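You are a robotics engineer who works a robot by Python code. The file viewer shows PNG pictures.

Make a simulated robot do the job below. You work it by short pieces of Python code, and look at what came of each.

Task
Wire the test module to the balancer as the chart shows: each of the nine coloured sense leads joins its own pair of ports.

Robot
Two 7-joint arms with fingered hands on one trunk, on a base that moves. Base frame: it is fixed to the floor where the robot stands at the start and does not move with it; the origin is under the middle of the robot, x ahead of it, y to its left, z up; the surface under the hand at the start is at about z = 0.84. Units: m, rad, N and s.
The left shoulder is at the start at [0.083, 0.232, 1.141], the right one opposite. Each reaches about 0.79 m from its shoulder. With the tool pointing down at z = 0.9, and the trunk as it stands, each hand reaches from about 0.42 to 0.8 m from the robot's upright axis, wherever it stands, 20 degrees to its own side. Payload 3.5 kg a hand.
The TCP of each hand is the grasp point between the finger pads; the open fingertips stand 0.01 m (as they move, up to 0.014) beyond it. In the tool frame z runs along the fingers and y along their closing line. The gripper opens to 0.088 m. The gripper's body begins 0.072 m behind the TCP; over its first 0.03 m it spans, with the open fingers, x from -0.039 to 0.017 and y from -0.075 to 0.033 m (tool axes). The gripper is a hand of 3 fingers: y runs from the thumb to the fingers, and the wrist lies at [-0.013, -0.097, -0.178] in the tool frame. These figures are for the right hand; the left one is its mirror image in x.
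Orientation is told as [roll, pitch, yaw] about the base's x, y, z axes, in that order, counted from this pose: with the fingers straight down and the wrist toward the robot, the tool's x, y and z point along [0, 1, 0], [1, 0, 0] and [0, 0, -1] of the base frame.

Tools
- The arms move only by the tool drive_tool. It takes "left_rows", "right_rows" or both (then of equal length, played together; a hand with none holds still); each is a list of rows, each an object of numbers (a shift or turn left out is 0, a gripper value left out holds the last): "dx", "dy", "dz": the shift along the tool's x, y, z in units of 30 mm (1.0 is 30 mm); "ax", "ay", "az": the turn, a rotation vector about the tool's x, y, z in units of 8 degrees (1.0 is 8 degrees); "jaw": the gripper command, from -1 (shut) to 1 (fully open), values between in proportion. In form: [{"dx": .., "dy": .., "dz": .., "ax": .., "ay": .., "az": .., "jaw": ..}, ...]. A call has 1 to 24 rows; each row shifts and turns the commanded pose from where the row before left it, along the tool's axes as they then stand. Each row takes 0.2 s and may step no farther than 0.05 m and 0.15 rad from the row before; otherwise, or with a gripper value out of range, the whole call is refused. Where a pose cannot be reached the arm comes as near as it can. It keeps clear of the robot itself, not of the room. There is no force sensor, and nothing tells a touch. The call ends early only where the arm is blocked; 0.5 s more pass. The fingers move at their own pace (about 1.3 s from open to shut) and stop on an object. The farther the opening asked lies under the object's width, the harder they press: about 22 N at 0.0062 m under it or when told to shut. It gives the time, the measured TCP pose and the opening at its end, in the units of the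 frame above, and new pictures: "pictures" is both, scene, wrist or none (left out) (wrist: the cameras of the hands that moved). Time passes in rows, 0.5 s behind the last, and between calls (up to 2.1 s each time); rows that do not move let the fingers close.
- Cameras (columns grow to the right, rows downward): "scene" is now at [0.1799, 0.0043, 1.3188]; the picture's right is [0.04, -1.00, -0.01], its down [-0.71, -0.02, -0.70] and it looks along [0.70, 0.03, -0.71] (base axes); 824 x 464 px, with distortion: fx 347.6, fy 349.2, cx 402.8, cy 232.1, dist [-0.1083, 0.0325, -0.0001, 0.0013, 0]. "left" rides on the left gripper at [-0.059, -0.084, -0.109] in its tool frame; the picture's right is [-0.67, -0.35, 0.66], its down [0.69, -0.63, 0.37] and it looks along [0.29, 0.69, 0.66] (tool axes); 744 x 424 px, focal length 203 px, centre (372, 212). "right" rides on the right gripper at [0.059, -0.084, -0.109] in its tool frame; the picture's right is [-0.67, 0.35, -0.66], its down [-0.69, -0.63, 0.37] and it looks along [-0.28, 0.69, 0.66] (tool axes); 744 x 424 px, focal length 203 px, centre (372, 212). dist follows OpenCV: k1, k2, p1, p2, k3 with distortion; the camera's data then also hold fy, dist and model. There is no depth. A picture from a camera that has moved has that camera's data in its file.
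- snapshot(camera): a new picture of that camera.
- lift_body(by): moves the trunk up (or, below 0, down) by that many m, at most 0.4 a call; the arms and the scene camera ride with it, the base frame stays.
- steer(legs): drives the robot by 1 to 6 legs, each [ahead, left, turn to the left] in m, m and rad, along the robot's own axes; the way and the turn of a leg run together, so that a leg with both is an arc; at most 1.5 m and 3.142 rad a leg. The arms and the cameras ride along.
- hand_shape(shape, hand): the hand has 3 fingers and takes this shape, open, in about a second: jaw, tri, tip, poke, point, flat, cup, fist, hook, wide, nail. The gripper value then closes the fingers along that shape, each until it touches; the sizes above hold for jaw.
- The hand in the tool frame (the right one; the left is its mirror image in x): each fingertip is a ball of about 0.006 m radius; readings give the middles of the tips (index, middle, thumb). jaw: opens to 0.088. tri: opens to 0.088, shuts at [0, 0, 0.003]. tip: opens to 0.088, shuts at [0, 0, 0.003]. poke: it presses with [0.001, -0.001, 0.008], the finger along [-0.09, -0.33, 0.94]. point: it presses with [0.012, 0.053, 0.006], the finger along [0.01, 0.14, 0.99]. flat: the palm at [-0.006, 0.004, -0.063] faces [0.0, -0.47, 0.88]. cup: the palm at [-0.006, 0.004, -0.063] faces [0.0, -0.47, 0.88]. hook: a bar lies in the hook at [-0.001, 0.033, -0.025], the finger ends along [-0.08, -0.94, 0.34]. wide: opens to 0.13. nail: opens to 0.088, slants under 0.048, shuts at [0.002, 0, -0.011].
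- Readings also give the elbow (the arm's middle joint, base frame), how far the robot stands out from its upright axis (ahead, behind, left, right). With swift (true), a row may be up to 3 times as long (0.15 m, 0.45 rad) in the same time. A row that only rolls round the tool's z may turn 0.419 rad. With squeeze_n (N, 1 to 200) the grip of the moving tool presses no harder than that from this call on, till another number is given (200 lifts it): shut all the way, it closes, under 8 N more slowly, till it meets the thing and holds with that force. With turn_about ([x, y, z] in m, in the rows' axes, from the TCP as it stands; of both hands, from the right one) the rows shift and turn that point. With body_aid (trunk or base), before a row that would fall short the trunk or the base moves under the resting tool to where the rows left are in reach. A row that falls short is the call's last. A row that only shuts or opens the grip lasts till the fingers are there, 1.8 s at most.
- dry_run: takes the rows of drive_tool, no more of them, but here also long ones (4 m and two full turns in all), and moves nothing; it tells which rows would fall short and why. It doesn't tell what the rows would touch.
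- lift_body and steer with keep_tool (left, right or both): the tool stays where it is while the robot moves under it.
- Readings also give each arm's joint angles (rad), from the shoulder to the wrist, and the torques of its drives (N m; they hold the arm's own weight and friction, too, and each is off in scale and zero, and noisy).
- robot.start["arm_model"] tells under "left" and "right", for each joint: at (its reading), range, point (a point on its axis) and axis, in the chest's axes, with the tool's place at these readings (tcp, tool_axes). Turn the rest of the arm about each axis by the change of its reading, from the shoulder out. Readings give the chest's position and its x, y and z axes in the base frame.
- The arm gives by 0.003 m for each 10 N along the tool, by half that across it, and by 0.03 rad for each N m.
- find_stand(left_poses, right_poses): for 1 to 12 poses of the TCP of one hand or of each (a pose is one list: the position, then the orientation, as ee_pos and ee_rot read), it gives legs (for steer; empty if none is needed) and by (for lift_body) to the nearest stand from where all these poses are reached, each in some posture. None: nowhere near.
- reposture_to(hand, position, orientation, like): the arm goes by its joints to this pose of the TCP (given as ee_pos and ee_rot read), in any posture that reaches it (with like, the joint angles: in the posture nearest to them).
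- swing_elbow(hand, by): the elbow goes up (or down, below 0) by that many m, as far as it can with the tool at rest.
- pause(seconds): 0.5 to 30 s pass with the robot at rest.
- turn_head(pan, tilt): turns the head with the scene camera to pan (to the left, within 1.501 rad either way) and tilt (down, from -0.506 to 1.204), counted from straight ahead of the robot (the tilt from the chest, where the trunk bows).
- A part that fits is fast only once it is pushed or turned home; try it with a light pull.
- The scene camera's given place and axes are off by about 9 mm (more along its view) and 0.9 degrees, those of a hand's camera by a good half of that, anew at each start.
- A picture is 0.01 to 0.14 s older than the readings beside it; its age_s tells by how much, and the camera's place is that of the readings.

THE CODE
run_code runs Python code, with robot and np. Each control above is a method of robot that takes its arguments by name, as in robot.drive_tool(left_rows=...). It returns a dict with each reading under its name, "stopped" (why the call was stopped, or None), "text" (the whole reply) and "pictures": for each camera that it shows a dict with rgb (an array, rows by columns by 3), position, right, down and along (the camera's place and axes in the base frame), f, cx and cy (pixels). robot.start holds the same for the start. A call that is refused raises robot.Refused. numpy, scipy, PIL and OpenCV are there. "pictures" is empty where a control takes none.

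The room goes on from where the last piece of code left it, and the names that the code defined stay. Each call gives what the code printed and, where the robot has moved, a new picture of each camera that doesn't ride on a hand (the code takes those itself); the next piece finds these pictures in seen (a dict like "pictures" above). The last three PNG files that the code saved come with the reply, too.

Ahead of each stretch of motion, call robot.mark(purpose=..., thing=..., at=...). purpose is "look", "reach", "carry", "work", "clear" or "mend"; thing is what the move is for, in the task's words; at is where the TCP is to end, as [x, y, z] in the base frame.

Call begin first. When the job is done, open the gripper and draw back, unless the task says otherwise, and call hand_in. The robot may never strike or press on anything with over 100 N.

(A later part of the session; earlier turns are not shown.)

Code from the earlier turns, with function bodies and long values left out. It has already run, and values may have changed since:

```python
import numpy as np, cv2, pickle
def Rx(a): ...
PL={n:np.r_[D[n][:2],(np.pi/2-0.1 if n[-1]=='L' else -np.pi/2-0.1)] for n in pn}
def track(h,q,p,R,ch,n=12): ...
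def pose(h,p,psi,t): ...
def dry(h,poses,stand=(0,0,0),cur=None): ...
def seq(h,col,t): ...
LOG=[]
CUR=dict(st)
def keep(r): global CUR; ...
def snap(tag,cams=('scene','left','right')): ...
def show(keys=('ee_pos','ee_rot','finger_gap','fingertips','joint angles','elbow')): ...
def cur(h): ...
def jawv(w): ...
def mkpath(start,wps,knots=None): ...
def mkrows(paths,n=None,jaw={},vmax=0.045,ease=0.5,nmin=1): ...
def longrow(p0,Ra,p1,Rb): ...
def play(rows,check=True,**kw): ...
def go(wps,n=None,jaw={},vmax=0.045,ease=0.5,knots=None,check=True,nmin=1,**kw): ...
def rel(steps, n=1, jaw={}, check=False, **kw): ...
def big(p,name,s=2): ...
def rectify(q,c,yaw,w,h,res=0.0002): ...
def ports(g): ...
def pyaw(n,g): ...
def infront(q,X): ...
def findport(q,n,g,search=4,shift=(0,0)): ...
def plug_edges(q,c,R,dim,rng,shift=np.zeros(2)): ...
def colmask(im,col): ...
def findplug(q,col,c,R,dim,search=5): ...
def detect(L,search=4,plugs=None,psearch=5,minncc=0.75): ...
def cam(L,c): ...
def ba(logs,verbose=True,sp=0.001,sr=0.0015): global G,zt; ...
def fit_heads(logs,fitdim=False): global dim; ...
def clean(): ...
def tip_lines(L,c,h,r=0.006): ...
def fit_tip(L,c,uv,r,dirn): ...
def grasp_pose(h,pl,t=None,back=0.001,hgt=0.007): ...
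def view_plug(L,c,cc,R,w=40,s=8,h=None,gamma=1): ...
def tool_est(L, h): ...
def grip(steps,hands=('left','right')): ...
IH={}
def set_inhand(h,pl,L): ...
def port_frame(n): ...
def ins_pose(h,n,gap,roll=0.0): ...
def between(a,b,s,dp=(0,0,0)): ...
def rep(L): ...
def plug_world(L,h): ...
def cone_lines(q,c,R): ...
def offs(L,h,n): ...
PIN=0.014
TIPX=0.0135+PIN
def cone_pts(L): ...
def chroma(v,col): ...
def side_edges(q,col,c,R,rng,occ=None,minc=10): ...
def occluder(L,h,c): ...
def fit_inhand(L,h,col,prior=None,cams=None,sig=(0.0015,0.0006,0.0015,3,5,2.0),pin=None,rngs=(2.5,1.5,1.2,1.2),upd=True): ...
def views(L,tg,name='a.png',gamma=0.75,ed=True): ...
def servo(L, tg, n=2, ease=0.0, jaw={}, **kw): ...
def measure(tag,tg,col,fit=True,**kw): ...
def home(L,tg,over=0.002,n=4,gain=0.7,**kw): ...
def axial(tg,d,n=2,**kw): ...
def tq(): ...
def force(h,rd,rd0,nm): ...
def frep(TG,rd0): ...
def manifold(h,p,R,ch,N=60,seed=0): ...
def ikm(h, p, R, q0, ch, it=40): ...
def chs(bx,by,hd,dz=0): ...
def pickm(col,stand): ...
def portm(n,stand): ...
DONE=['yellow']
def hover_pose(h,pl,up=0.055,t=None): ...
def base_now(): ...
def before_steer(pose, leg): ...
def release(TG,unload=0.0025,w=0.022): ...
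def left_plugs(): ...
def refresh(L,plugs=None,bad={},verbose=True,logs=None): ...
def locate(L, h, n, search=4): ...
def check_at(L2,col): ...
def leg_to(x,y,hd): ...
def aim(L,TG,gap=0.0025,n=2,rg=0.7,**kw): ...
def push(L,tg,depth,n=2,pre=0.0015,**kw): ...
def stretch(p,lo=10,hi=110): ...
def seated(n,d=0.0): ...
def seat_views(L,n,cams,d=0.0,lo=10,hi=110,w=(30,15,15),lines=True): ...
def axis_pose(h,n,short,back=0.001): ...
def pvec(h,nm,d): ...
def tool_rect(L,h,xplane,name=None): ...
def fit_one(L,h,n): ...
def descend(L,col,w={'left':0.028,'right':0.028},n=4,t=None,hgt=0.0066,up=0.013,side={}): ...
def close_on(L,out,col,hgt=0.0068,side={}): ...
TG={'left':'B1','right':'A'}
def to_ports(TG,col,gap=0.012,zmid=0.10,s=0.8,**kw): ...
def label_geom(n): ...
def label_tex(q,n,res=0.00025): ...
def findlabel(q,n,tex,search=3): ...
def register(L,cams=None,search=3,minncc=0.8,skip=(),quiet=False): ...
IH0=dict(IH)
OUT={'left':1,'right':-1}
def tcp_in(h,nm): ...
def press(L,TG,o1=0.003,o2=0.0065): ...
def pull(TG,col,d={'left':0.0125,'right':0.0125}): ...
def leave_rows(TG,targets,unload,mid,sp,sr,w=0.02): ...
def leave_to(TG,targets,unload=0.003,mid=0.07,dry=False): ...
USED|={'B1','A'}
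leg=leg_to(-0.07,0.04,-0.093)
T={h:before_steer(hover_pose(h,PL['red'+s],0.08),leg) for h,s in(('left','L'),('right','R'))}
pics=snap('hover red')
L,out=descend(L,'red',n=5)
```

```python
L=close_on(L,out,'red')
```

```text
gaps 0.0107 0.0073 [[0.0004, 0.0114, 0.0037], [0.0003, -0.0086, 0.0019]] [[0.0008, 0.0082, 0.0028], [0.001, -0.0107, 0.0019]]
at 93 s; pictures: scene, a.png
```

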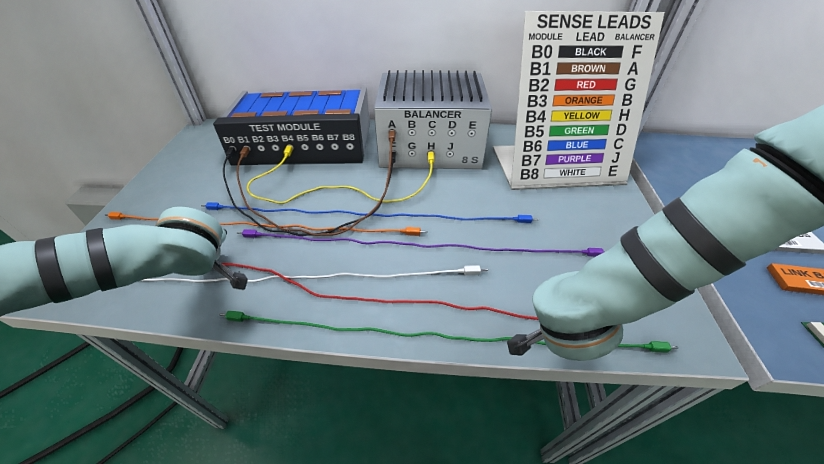

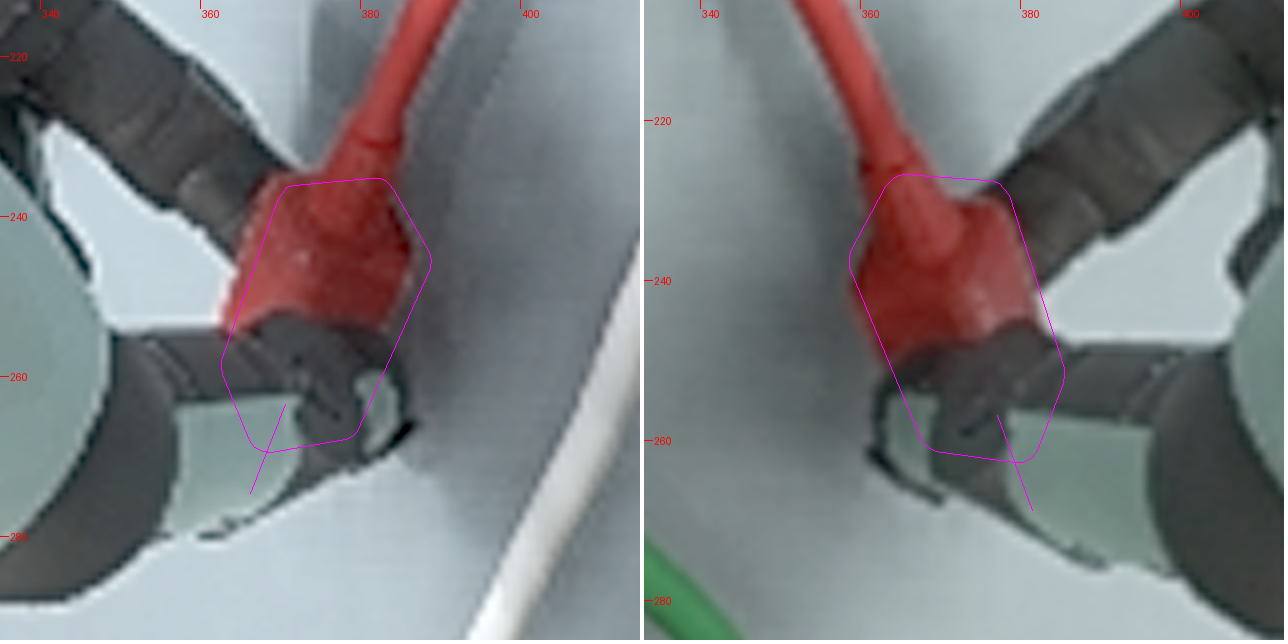

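```python
ROLL={}
def ins_pose(h,n,gap,roll=None):
    roll=np.radians(ROLL.get(n,0)) if roll is None else roll
    c,Rp=port_frame(n); Rp=Rp@Rx(roll); ct,Rt=IH[h]; R=Rp@Rt.T
    return c-Rp[:,0]*(gap+TIPX)-R@ct,R
def own_fit(tag,col):
    snap(tag); L=LOG[-1]; L['e']={}
    for h in('left','right'):
        fit_inhand(L,h,col,IH0[h],cams=[h],sig=(0.002,0.001,0.002,1,2,1),rngs=(4,2.5,1.5))
        IH0[h]=(IH[h][0],IH0[h][1]); IH[h]=IH0[h]
    return L
def lift_and_step(TG,col,stand,dxy={'left':(0.03,-0.012),'right':(0.07,0.04)},z=1.0,rot=0.3):
    A={h:cur(h) for h in TG}; B={h:ins_pose(h,TG[h],0.012) for h in TG}; W={}
    for h in TG:
        m=(np.r_[A[h][0][:2]+dxy[h],z],between(A[h],B[h],rot)[1]); W[h]=[(A[h][0]+[0.003,-0.002*OUT[h],0.04],A[h][1]),m]
    robot.mark(purpose='carry',thing='%s sense lead to %s and %s'%(col,TG['left'],TG['right']),at=[float(v) for v in B['left'][0]])
    go(W,knots=[0,0.35,1],ease=0.6)
    if stand is not None:
        leg=leg_to(*stand)
        if abs(leg[2])<0.02: leg[2]=0.0
        keep(robot.steer(legs=[leg])); print('base',CUR['robot x, y, heading'])
    return own_fit('carry '+col,col)
TG={'left':'B2','right':'G'}; ROLL['G']=8
L=lift_and_step(TG,'red',(0.14,0.07,-0.099)); STAND=5
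L=to_ports(TG,'red',zmid=0.09,s=0.85); show(('joint angles',)); big(L['pics']['left'],'left.png');big(L['pics']['right'],'right.png')
```

```text
left rows 8 err mm [ 0.9 -1.5 -1.5] deg [-0.43 -0.04  0.32] gap 0.0103
right rows 8 err mm [ 0.5 -1.  -1.1] deg [-0.4   0.06 -0.03] gap 0.0068
base [0.1435, 0.0666, -0.1]
left fit d(mm) [-2.23  0.42  2.06] roll,pitch-down,yaw [-0.  -1.7 -0.4] tip sd [0.82 0.62] {'left': [73, 22]}
right fit d(mm) [ 0.32 -1.32  0.04] roll,pitch-down,yaw [ 0.1 -1.3  0.6] tip sd [0.79 0.67] {'right': [61, 23]}
left rows 14 err mm [ 0.7  1.7 -2.9] deg [-0.13 -0.01  0.39] gap 0.0103
right rows 14 err mm [-1.   1.6  0.3] deg [-0.14  0.12  0.11] gap 0.0075
 reg scene [-0.1 -0.   0.8 -0.1  0.2 -0.4] B2:0.1 B3:0.0 B5:0.0 B6:0.0 B7:0.0 B8:0.1 B:0.1 | B2:0.1 B3:0.1 B4:0.0 B5:0.2 B6:0.2 B7:0.2 B8:0.1 A:0.0 B:0.0 C:0.1
 reg left [-2.1 -0.1  0.2  0.9 -0.4  1.3] B3:0.4 B6:0.1 B7:0.1 B8:0.1 E:0.3 | B1:0.2 B8:0.3 A:0.0 B:0.0 C:0.2 D:0.1 E:0.1 F:0.1 G:0.2 J:0.1
 reg right [ 0.4  1.3  1.7 -0.6 -0.7 -0.4] B5:0.0 B6:0.0 B7:0.0 B:0.1 C:0.1 G:0.1 | B0:0.1 B1:0.1 B2:0.0 B3:0.1 B4:0.1 B:0.1 C:0.3 H:0.1
left fit d(mm) [ 1.14 -1.19 -1.11] roll,pitch-down,yaw [-0.6 -5.6  1.5] tip sd [0.72 0.57] {'scene': [14, 7], 'left': [74, 26], 'right': [38, 12]}
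left B2 tip (in,left,up) mm [-9.94  0.38  0.57] yaw,pitch-up deg [1.89 5.65]
right fit d(mm) [-0.42 -0.16  0.38] roll,pitch-down,yaw [-1.2 -1.3  0.5] tip sd [0.73 0.54] {'scene': [14, 5], 'left': [51, 16], 'right': [65, 24]}
right G tip (in,left,up) mm [-11.57   1.88   0.91] yaw,pitch-up deg [0.4  1.29]
left {'joint angles': [1.075, 1.251, -0.955, 1.388, 2.337, -0.972, -1.395]}
right {'joint angles': [1.892, 0.82, -2.046, 1.62, -2.503, -0.033, -2.58]}
t 101.8 [0.1433, 0.0665, -0.1] [0.1705, 0.0677, 1.1241] [0.626, 0.244, 0.545, 0.407]
at 102 s; pictures: scene, a.png, left.png, right.png
```

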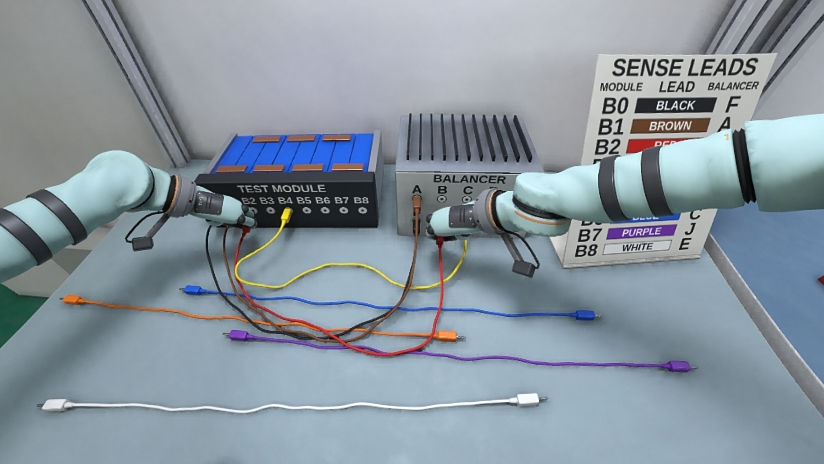

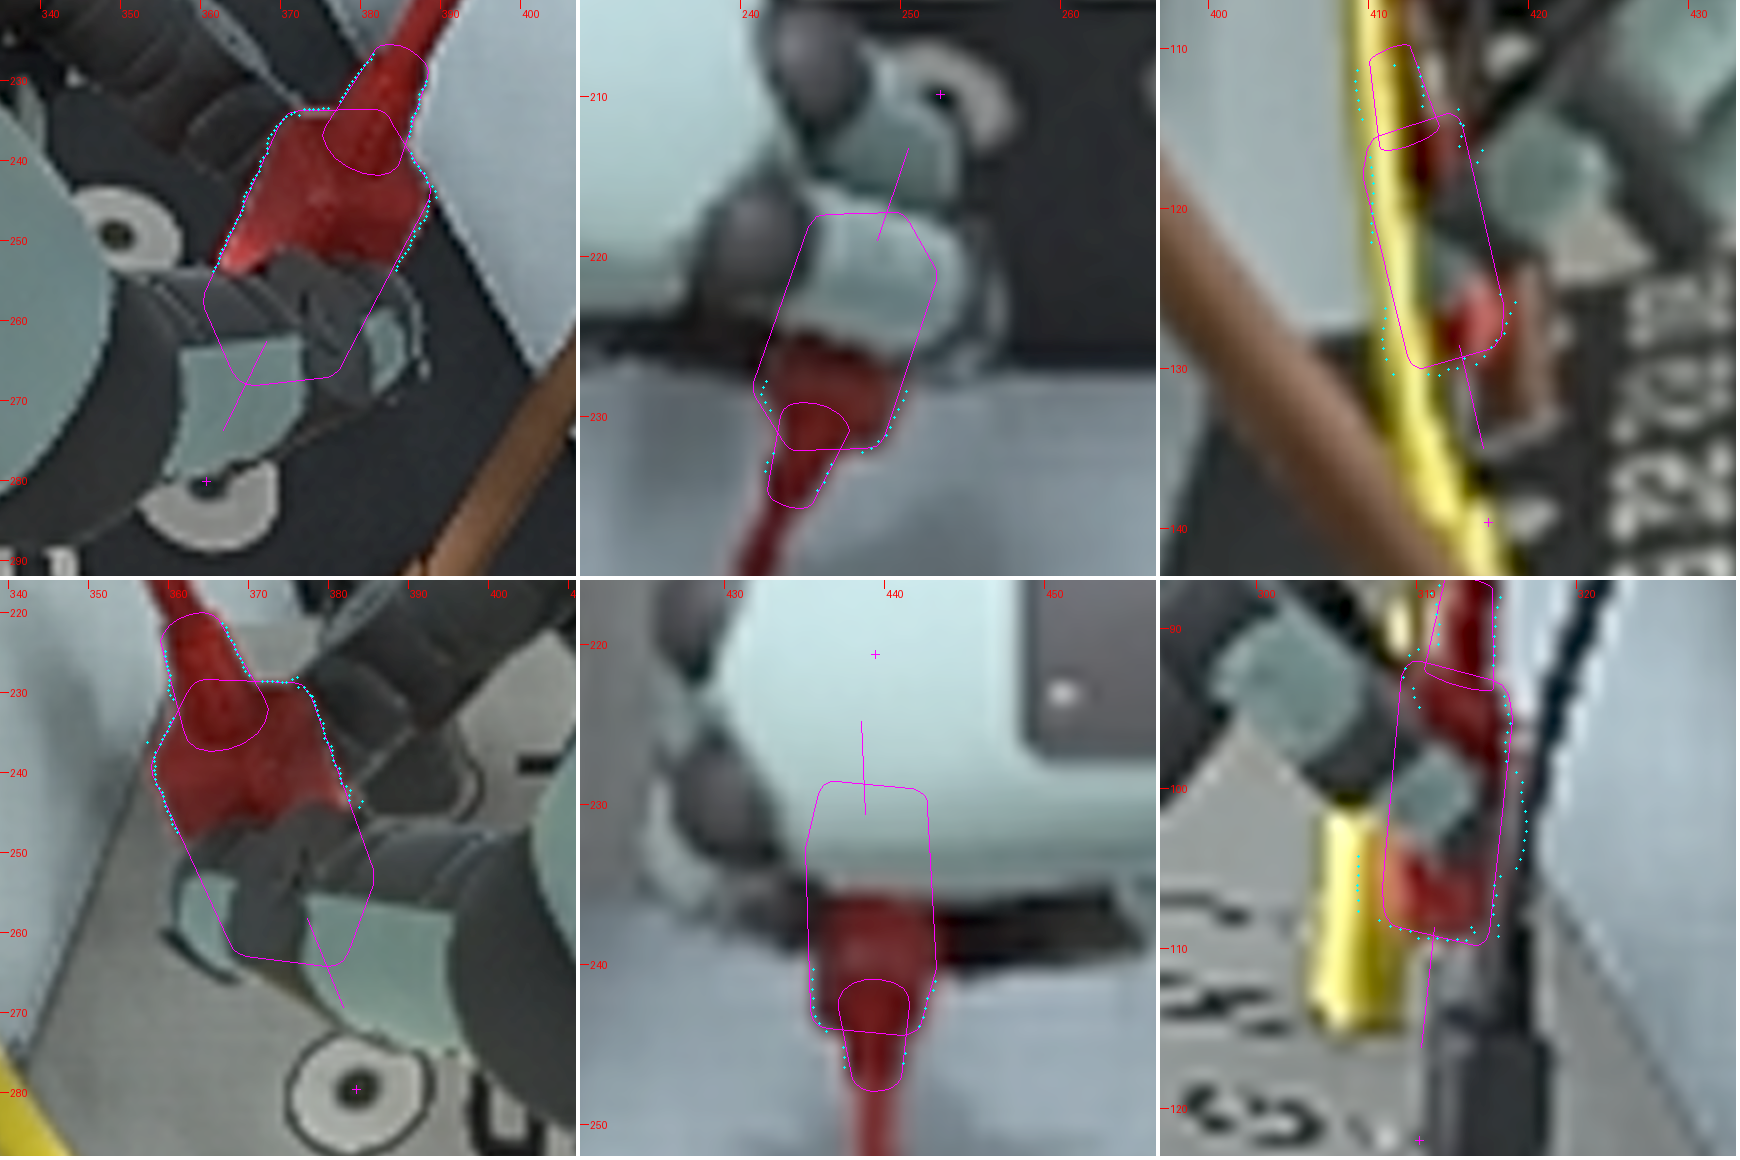

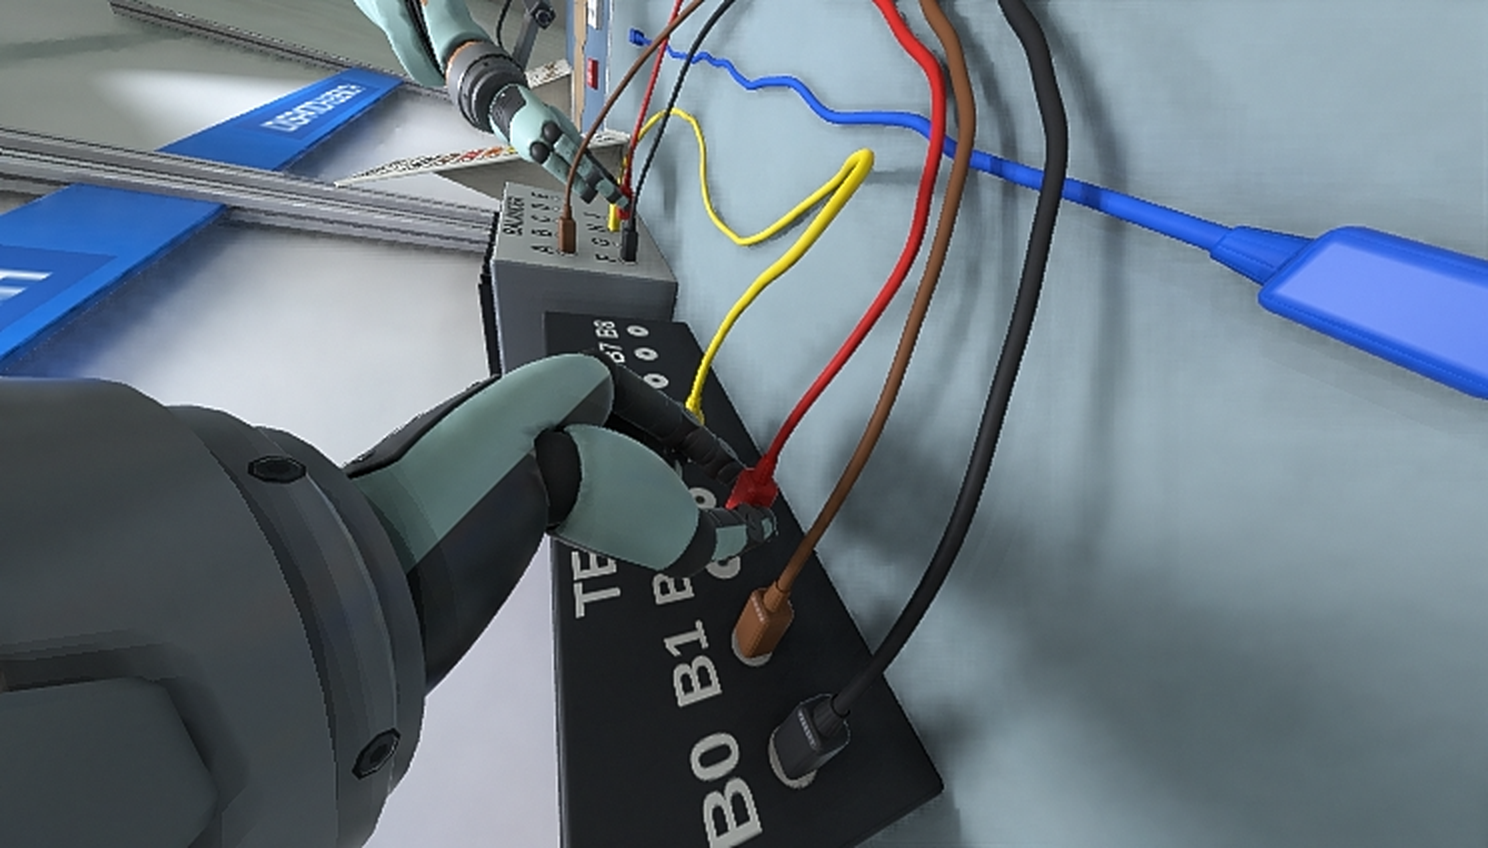

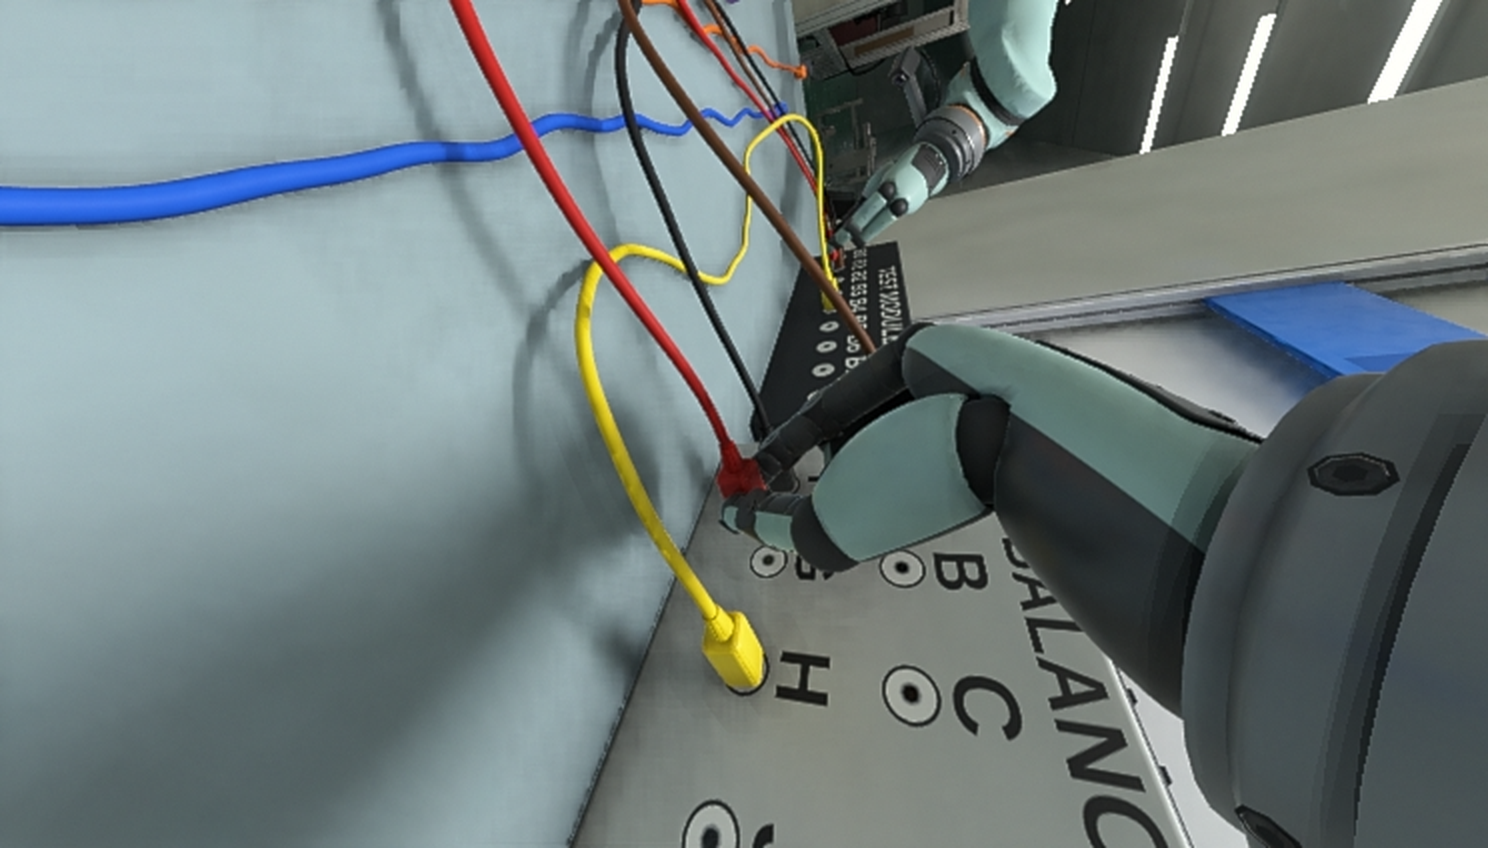

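```python
lib7=open('lib7.py').read()
lib7=lib7.replace("'red':r-(g+b)/2","'red':r-g").replace("'brown':r-(g+b)/2","'brown':r-g")
lib7=lib7.replace("            a=max(0,j-4);b=min(len(tt),j+5)","""            if col in HUE:
                vi=Sx[max(0,j-1)]; hs=cv2.cvtColor(np.float32(vi[None,None]/255),cv2.COLOR_RGB2HSV)[0,0]
                if abs((hs[0]-HUE[col][0]+180)%360-180)>HUE[col][1]: continue
            a=max(0,j-4);b=min(len(tt),j+5)""")
lib7="HUE={'red':(358,15),'brown':(20,18),'orange':(25,12),'yellow':(55,14),'green':(130,25),'blue':(222,18),'purple':(275,22)}\n"+lib7
open('lib7.py','w').write(lib7); exec(lib7)
for h in TG:
    fit_inhand(L,h,'red',IH0[h],cams=[h,'scene'],sig=(0.002,0.001,0.0015,3,5,2.0)); offs(L,h,TG[h])
    fit_inhand(L,h,'red',IH0[h],sig=(0.002,0.001,0.0015,3,5,2.0)); offs(L,h,TG[h])
views(L,TG)
```

```text
left fit d(mm) [ 1.06 -1.29 -1.19] roll,pitch-down,yaw [-0.9 -4.9  0.8] tip sd [0.98 0.79] {'left': [75, 24], 'scene': [14, 7]}
left B2 tip (in,left,up) mm [-9.98 -0.08  0.17] yaw,pitch-up deg [1.14 4.97]
left fit d(mm) [ 1.12 -1.29 -1.17] roll,pitch-down,yaw [-0.8 -5.2  1. ] tip sd [0.77 0.62] {'scene': [14, 7], 'left': [75, 25], 'right': [18, 0]}
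left B2 tip (in,left,up) mm [-9.92 -0.    0.3 ] yaw,pitch-up deg [1.32 5.22]
right fit d(mm) [-0.6  -0.41  0.56] roll,pitch-down,yaw [-0.7 -1.8 -0.1] tip sd [0.96 0.77] {'right': [66, 24], 'scene': [14, 5]}
right G tip (in,left,up) mm [-11.75   1.29   1.23] yaw,pitch-up deg [-0.24  1.64]
right fit d(mm) [-0.48 -0.16  0.35] roll,pitch-down,yaw [-1.1 -1.   0.8] tip sd [0.76 0.57] {'scene': [14, 5], 'left': [38, 16], 'right': [66, 24]}
right G tip (in,left,up) mm [-11.63   2.04   0.74] yaw,pitch-up deg [0.74 0.99]
at 102 s; pictures: a.png
```

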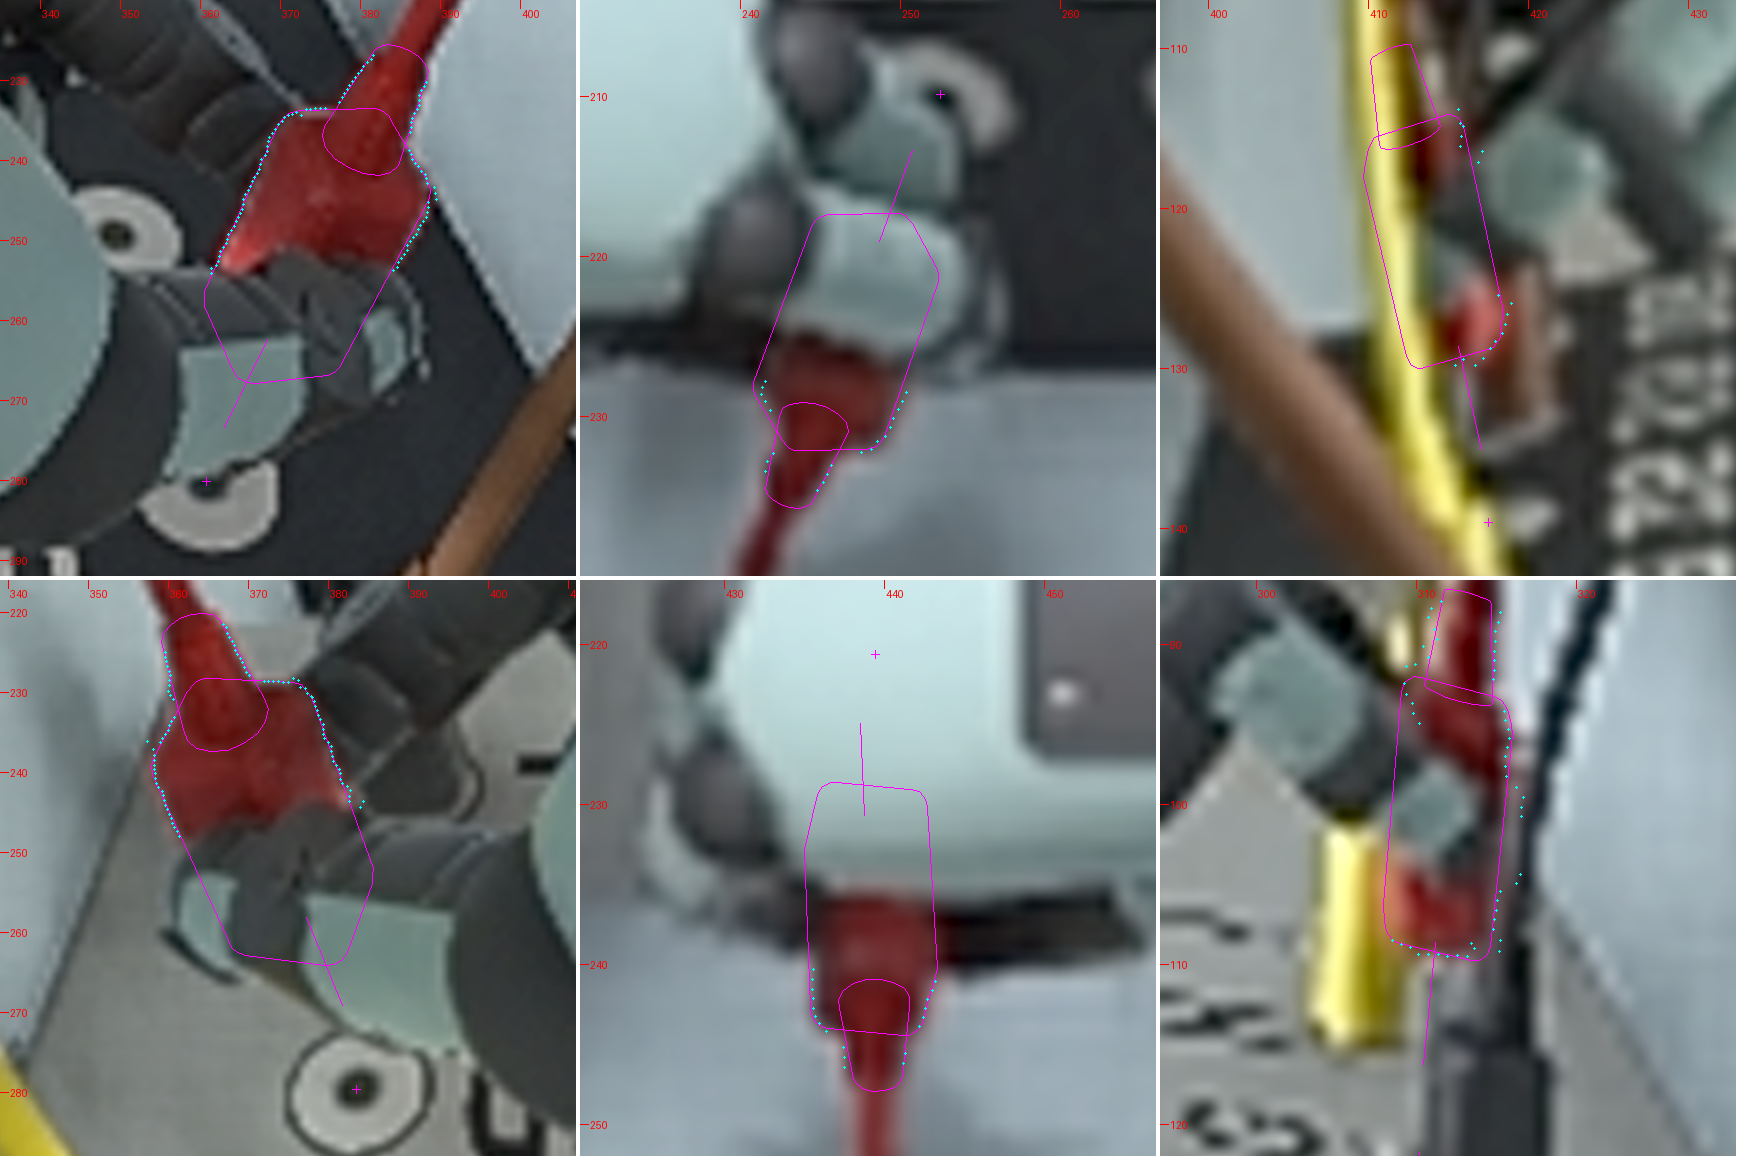

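```python
robot.mark(purpose='work',thing='plug the red lead into B2 and G',at=[float(v) for v in ins_pose('left','B2',-PIN)[0]])
IH0=dict(IH)
aim(L,TG,gap=0.003,n=2,rg=0.8)
L=measure('near red',TG,'red',skip=tuple(TG.values()))
```

```text
reg scene [ 0.  -0.   0.6 -0.1  0.2 -0.5] B3:0.0 B5:0.0 B6:0.0 B7:0.0 B8:0.1 B:0.1 | B3:0.1 B4:0.1 B5:0.2 B6:0.2 B7:0.2 B8:0.1 A:0.0 B:0.0 C:0.1
 reg left [-0.7  0.5  0.8  0.9  0.2  1.8] B3:0.2 B6:0.1 B7:0.1 B8:0.1 E:0.9 | B1:0.2 B7:0.2 B8:0.3 A:0.3 B:0.2 C:0.2 D:0.1 E:0.2 F:0.1 G:0.0 J:0.1
 reg right [-0.5 -0.3  0.7 -0.3  0.5  0.6] B5:0.0 B6:0.0 B7:0.1 B8:0.0 C:0.1 | B1:0.3 B2:0.1 B3:0.1 B4:0.1 B7:0.3 B:0.0 C:0.3 H:0.1
left fit d(mm) [-0.36 -0.21 -0.25] roll,pitch-down,yaw [-1.7  0.4 -0.3] tip sd [0.66 0.57] {'scene': [19, 6], 'left': [75, 26], 'right': [19, 13]}
left B2 tip (in,left,up) mm [-3.69 -1.37 -0.2 ] yaw,pitch-up deg [-0.34  0.51]
right fit d(mm) [ 0.22 -0.41  0.37] roll,pitch-down,yaw [-1.3 -1.2 -0.6] tip sd [0.65 0.44] {'scene': [16, 5], 'left': [39, 16], 'right': [62, 25]}
right G tip (in,left,up) mm [-1.93 -1.74  1.3 ] yaw,pitch-up deg [-0.57  1.51]
at 103 s; pictures: scene, a.png
```

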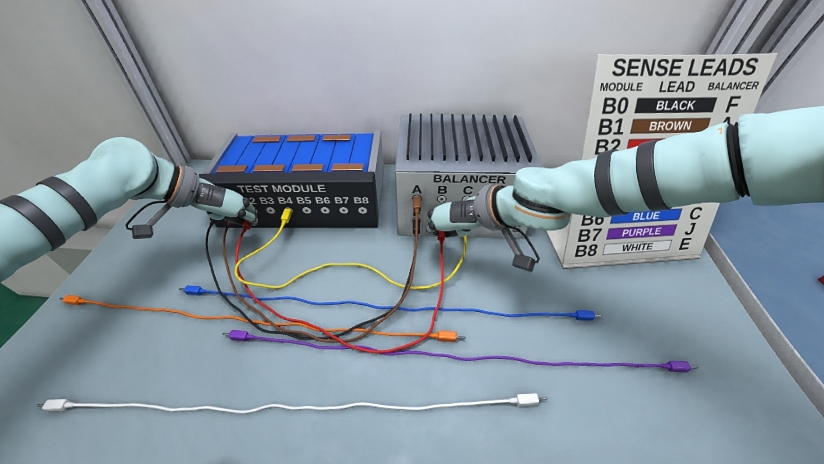

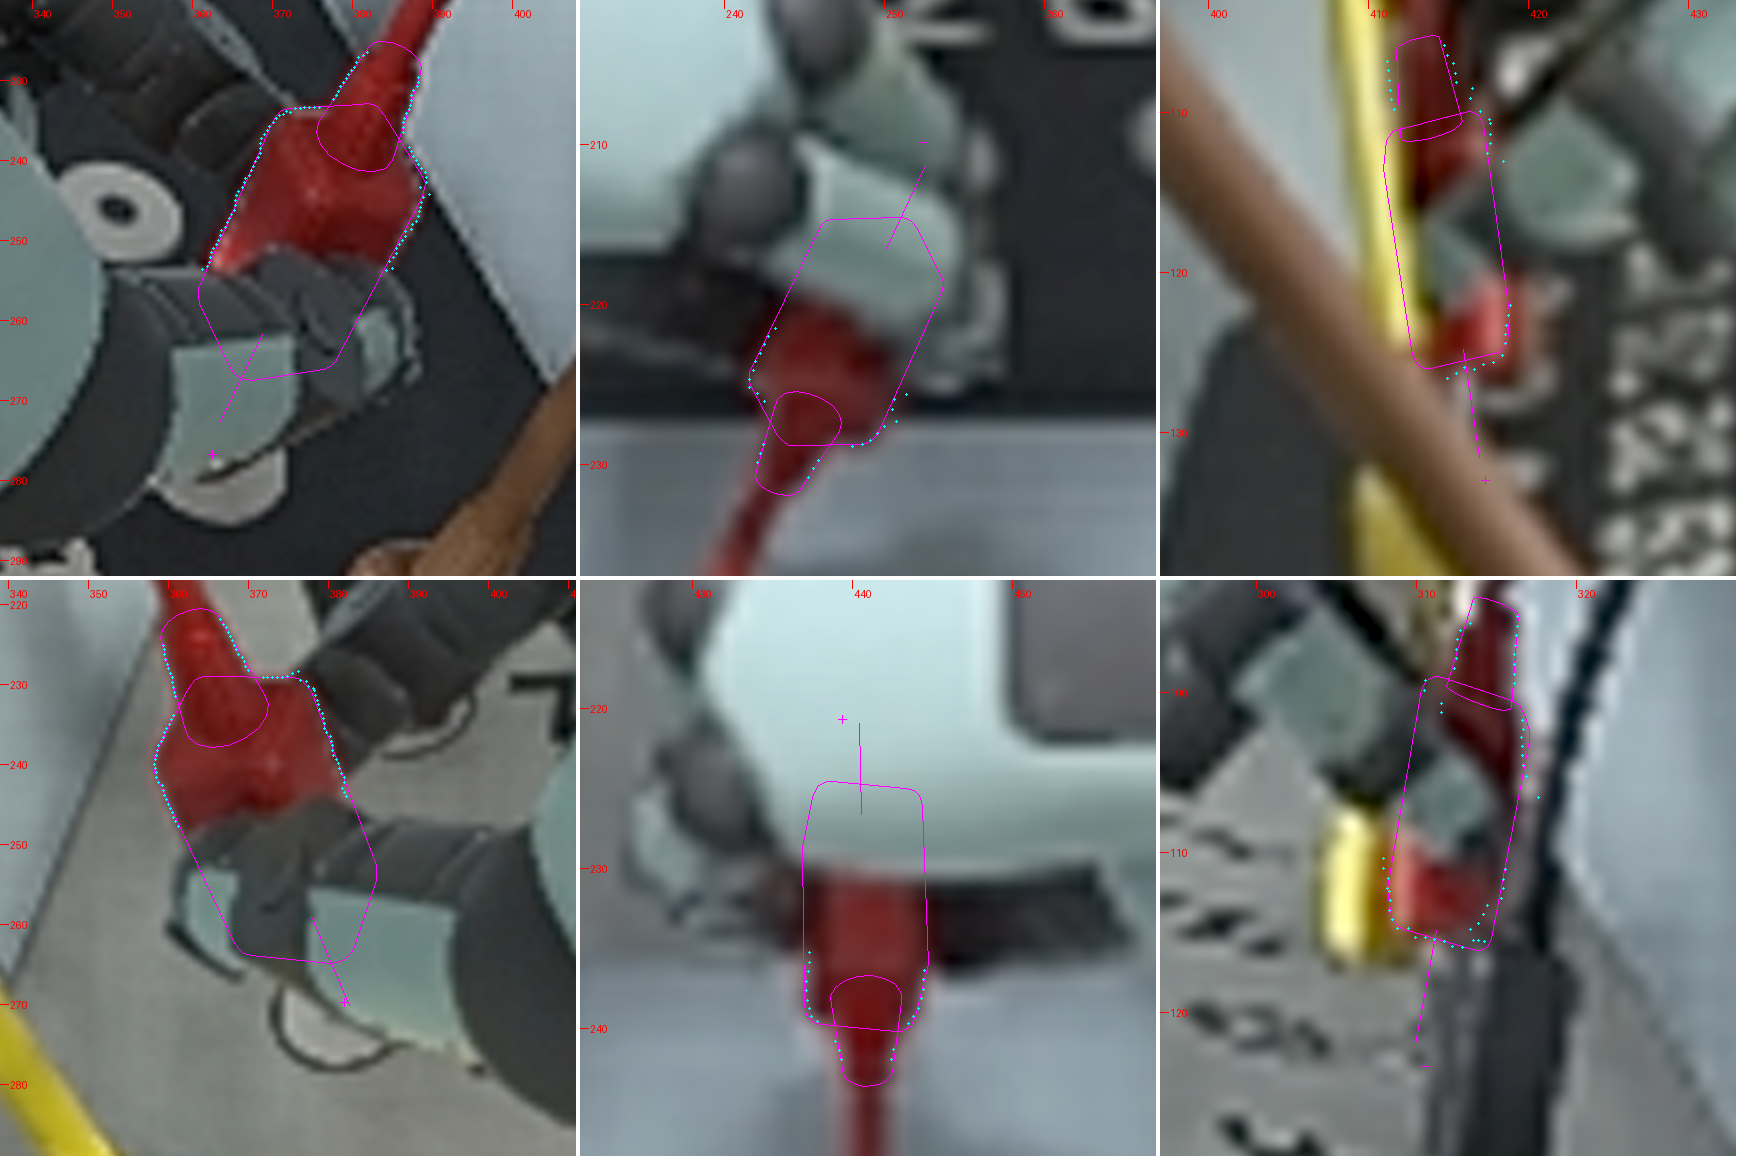

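```python
import inspect
RD0=dict(CUR); IH0=dict(IH); push(L,TG,0.005,n=3); frep(TG,RD0); L=measure('in red',TG,'red',skip=tuple(TG.values()),quiet=True)
```

```text
left F [ 2.4  0.3 -0.2] tcp [-24.6  -0.3   4.1] gap 0.0099
right F [ 2.5  1.4 -1.6] tcp [-27.5   1.6   3.3] gap 0.0076
left fit d(mm) [-0.73 -0.2  -0.33] roll,pitch-down,yaw [-0.3  0.5  0.8] tip sd [0.76 0.67] {'scene': [22, 6], 'left': [76, 26], 'right': [14, 13]}
left B2 tip (in,left,up) mm [ 2.69 -0.88  0.57] yaw,pitch-up deg [ 0.48 -0.05]
right fit d(mm) [-0.26 -0.1   0.08] roll,pitch-down,yaw [-0.8 -1.5 -1. ] tip sd [0.67 0.47] {'scene': [17, 5], 'left': [33, 14], 'right': [62, 26]}
right G tip (in,left,up) mm [3.13 0.22 1.21] yaw,pitch-up deg [-1.73  3.04]
at 104 s; pictures: scene, a.png
```

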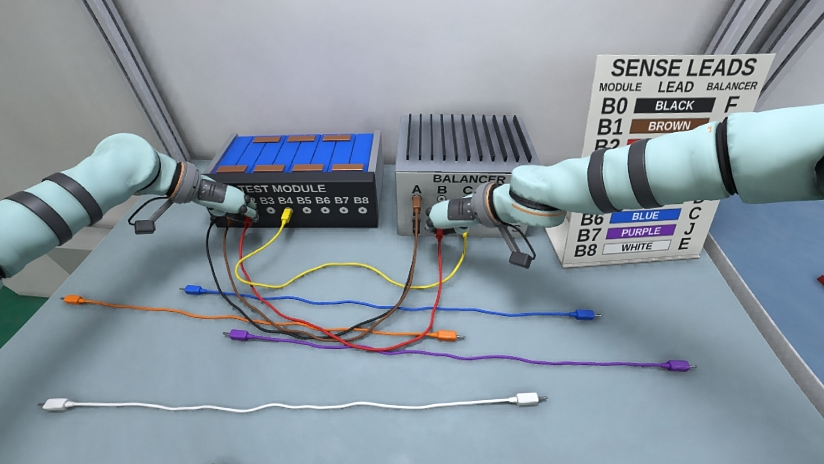

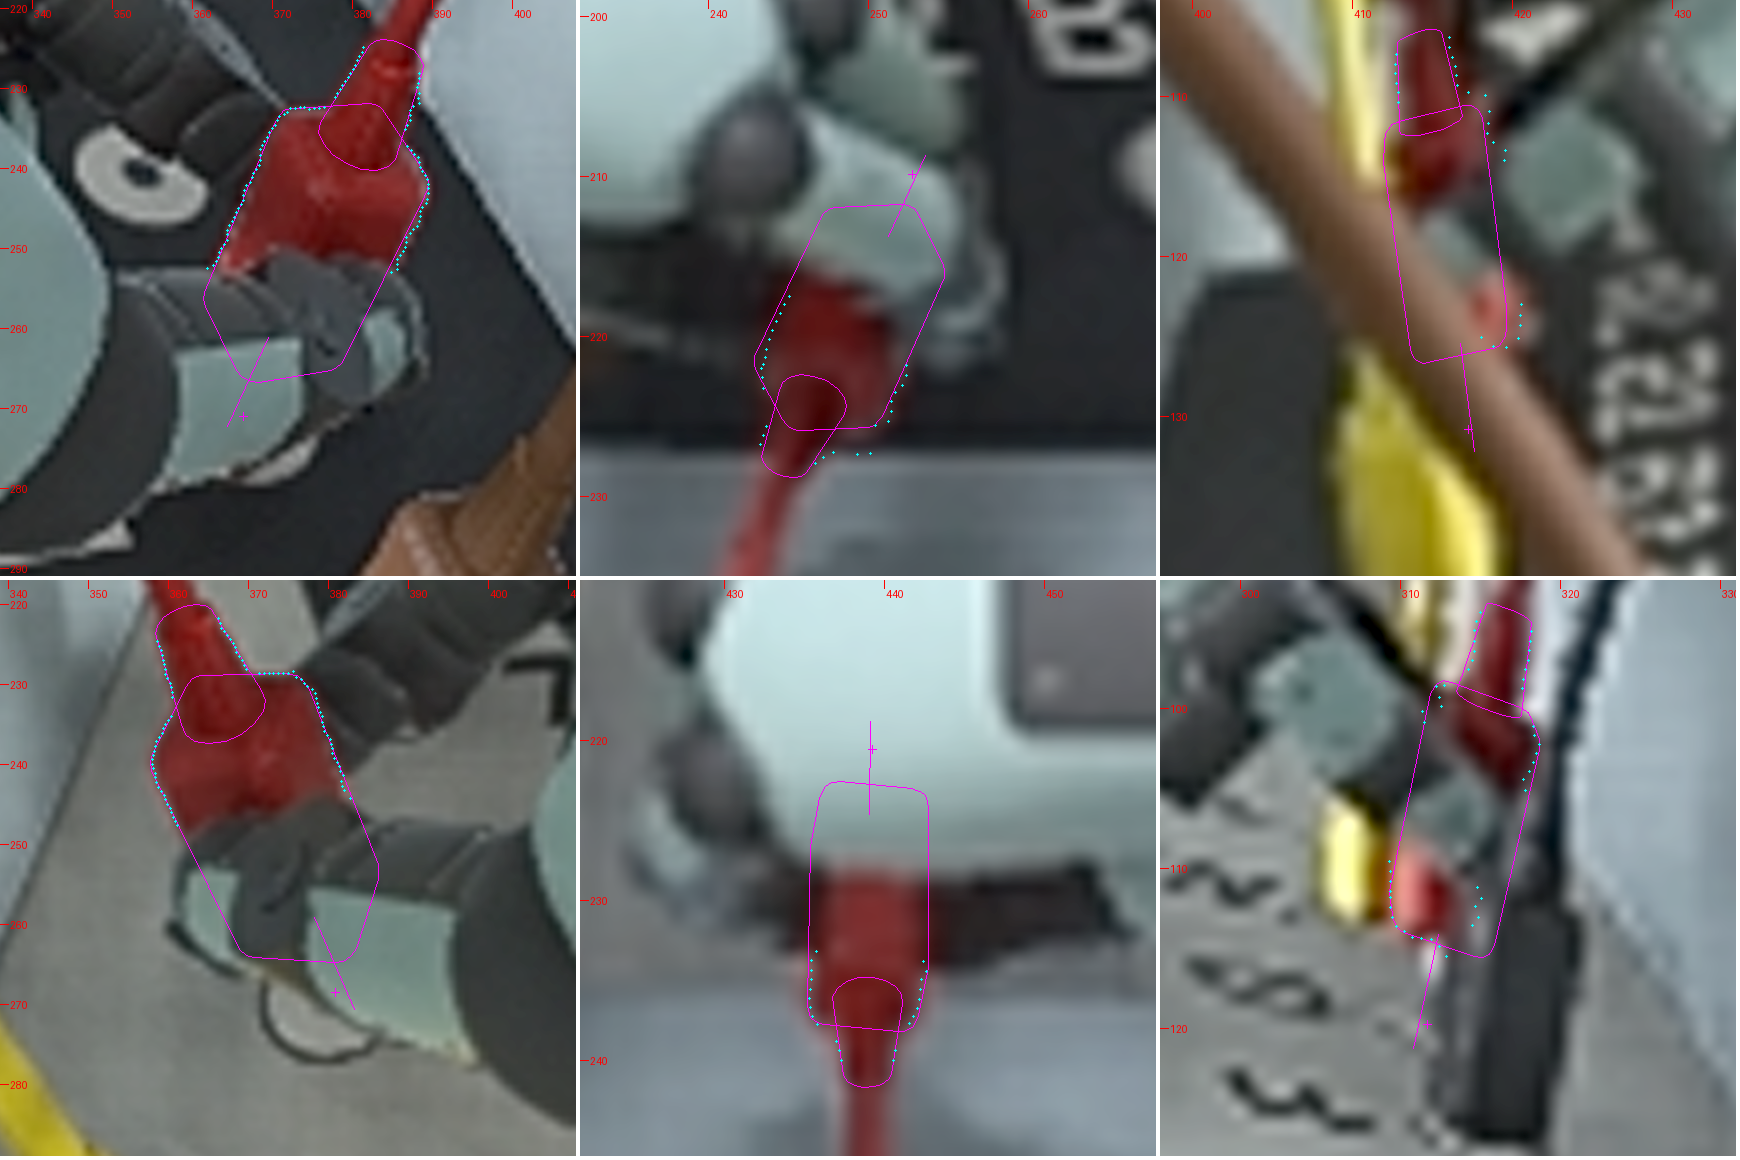

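```python
ok=press(L,TG); print(ok); L=measure('home red',TG,'red',skip=tuple(TG.values()),quiet=True)
```

```text
left F [7.8 1.  0.3] tcp [-13.7   0.7   4. ] gap 0.0095
right F [ 6.7 -2.4 -0.6] tcp [-18.5   0.6   1.9] gap 0.0078
   left lat err [ 1.1 -0.7] thumb -0.0017
   right lat err [0.6 1. ] thumb -0.001
left F [12.6  3.5 -0.3] tcp [-11.1   2.6   3.7] gap 0.0096
right F [12.5 -4.2  1. ] tcp [-14.7   0.5   4.6] gap 0.0078
   lat err {'left': array([-0.8, -0.4]), 'right': array([ 0.6, -1.7])} thumbs [-0.0043, -0.0023]
True
left fit d(mm) [-4.52 -0.64 -0.56] roll,pitch-down,yaw [-0.6 -0.4  0.8] tip sd [0.67 0.62] {'scene': [29, 6], 'left': [78, 26], 'right': [0, 0]}
left B2 tip (in,left,up) mm [13.26  0.11  0.66] yaw,pitch-up deg [0.12 0.83]
right fit d(mm) [-2.41 -0.19 -0.23] roll,pitch-down,yaw [ 0.4 -0.2 -0.3] tip sd [0.69 0.49] {'scene': [22, 4], 'left': [32, 15], 'right': [70, 26]}
right G tip (in,left,up) mm [13.67 -0.59  1.56] yaw,pitch-up deg [-0.57  1.5 ]
at 106 s; pictures: scene, a.png
```

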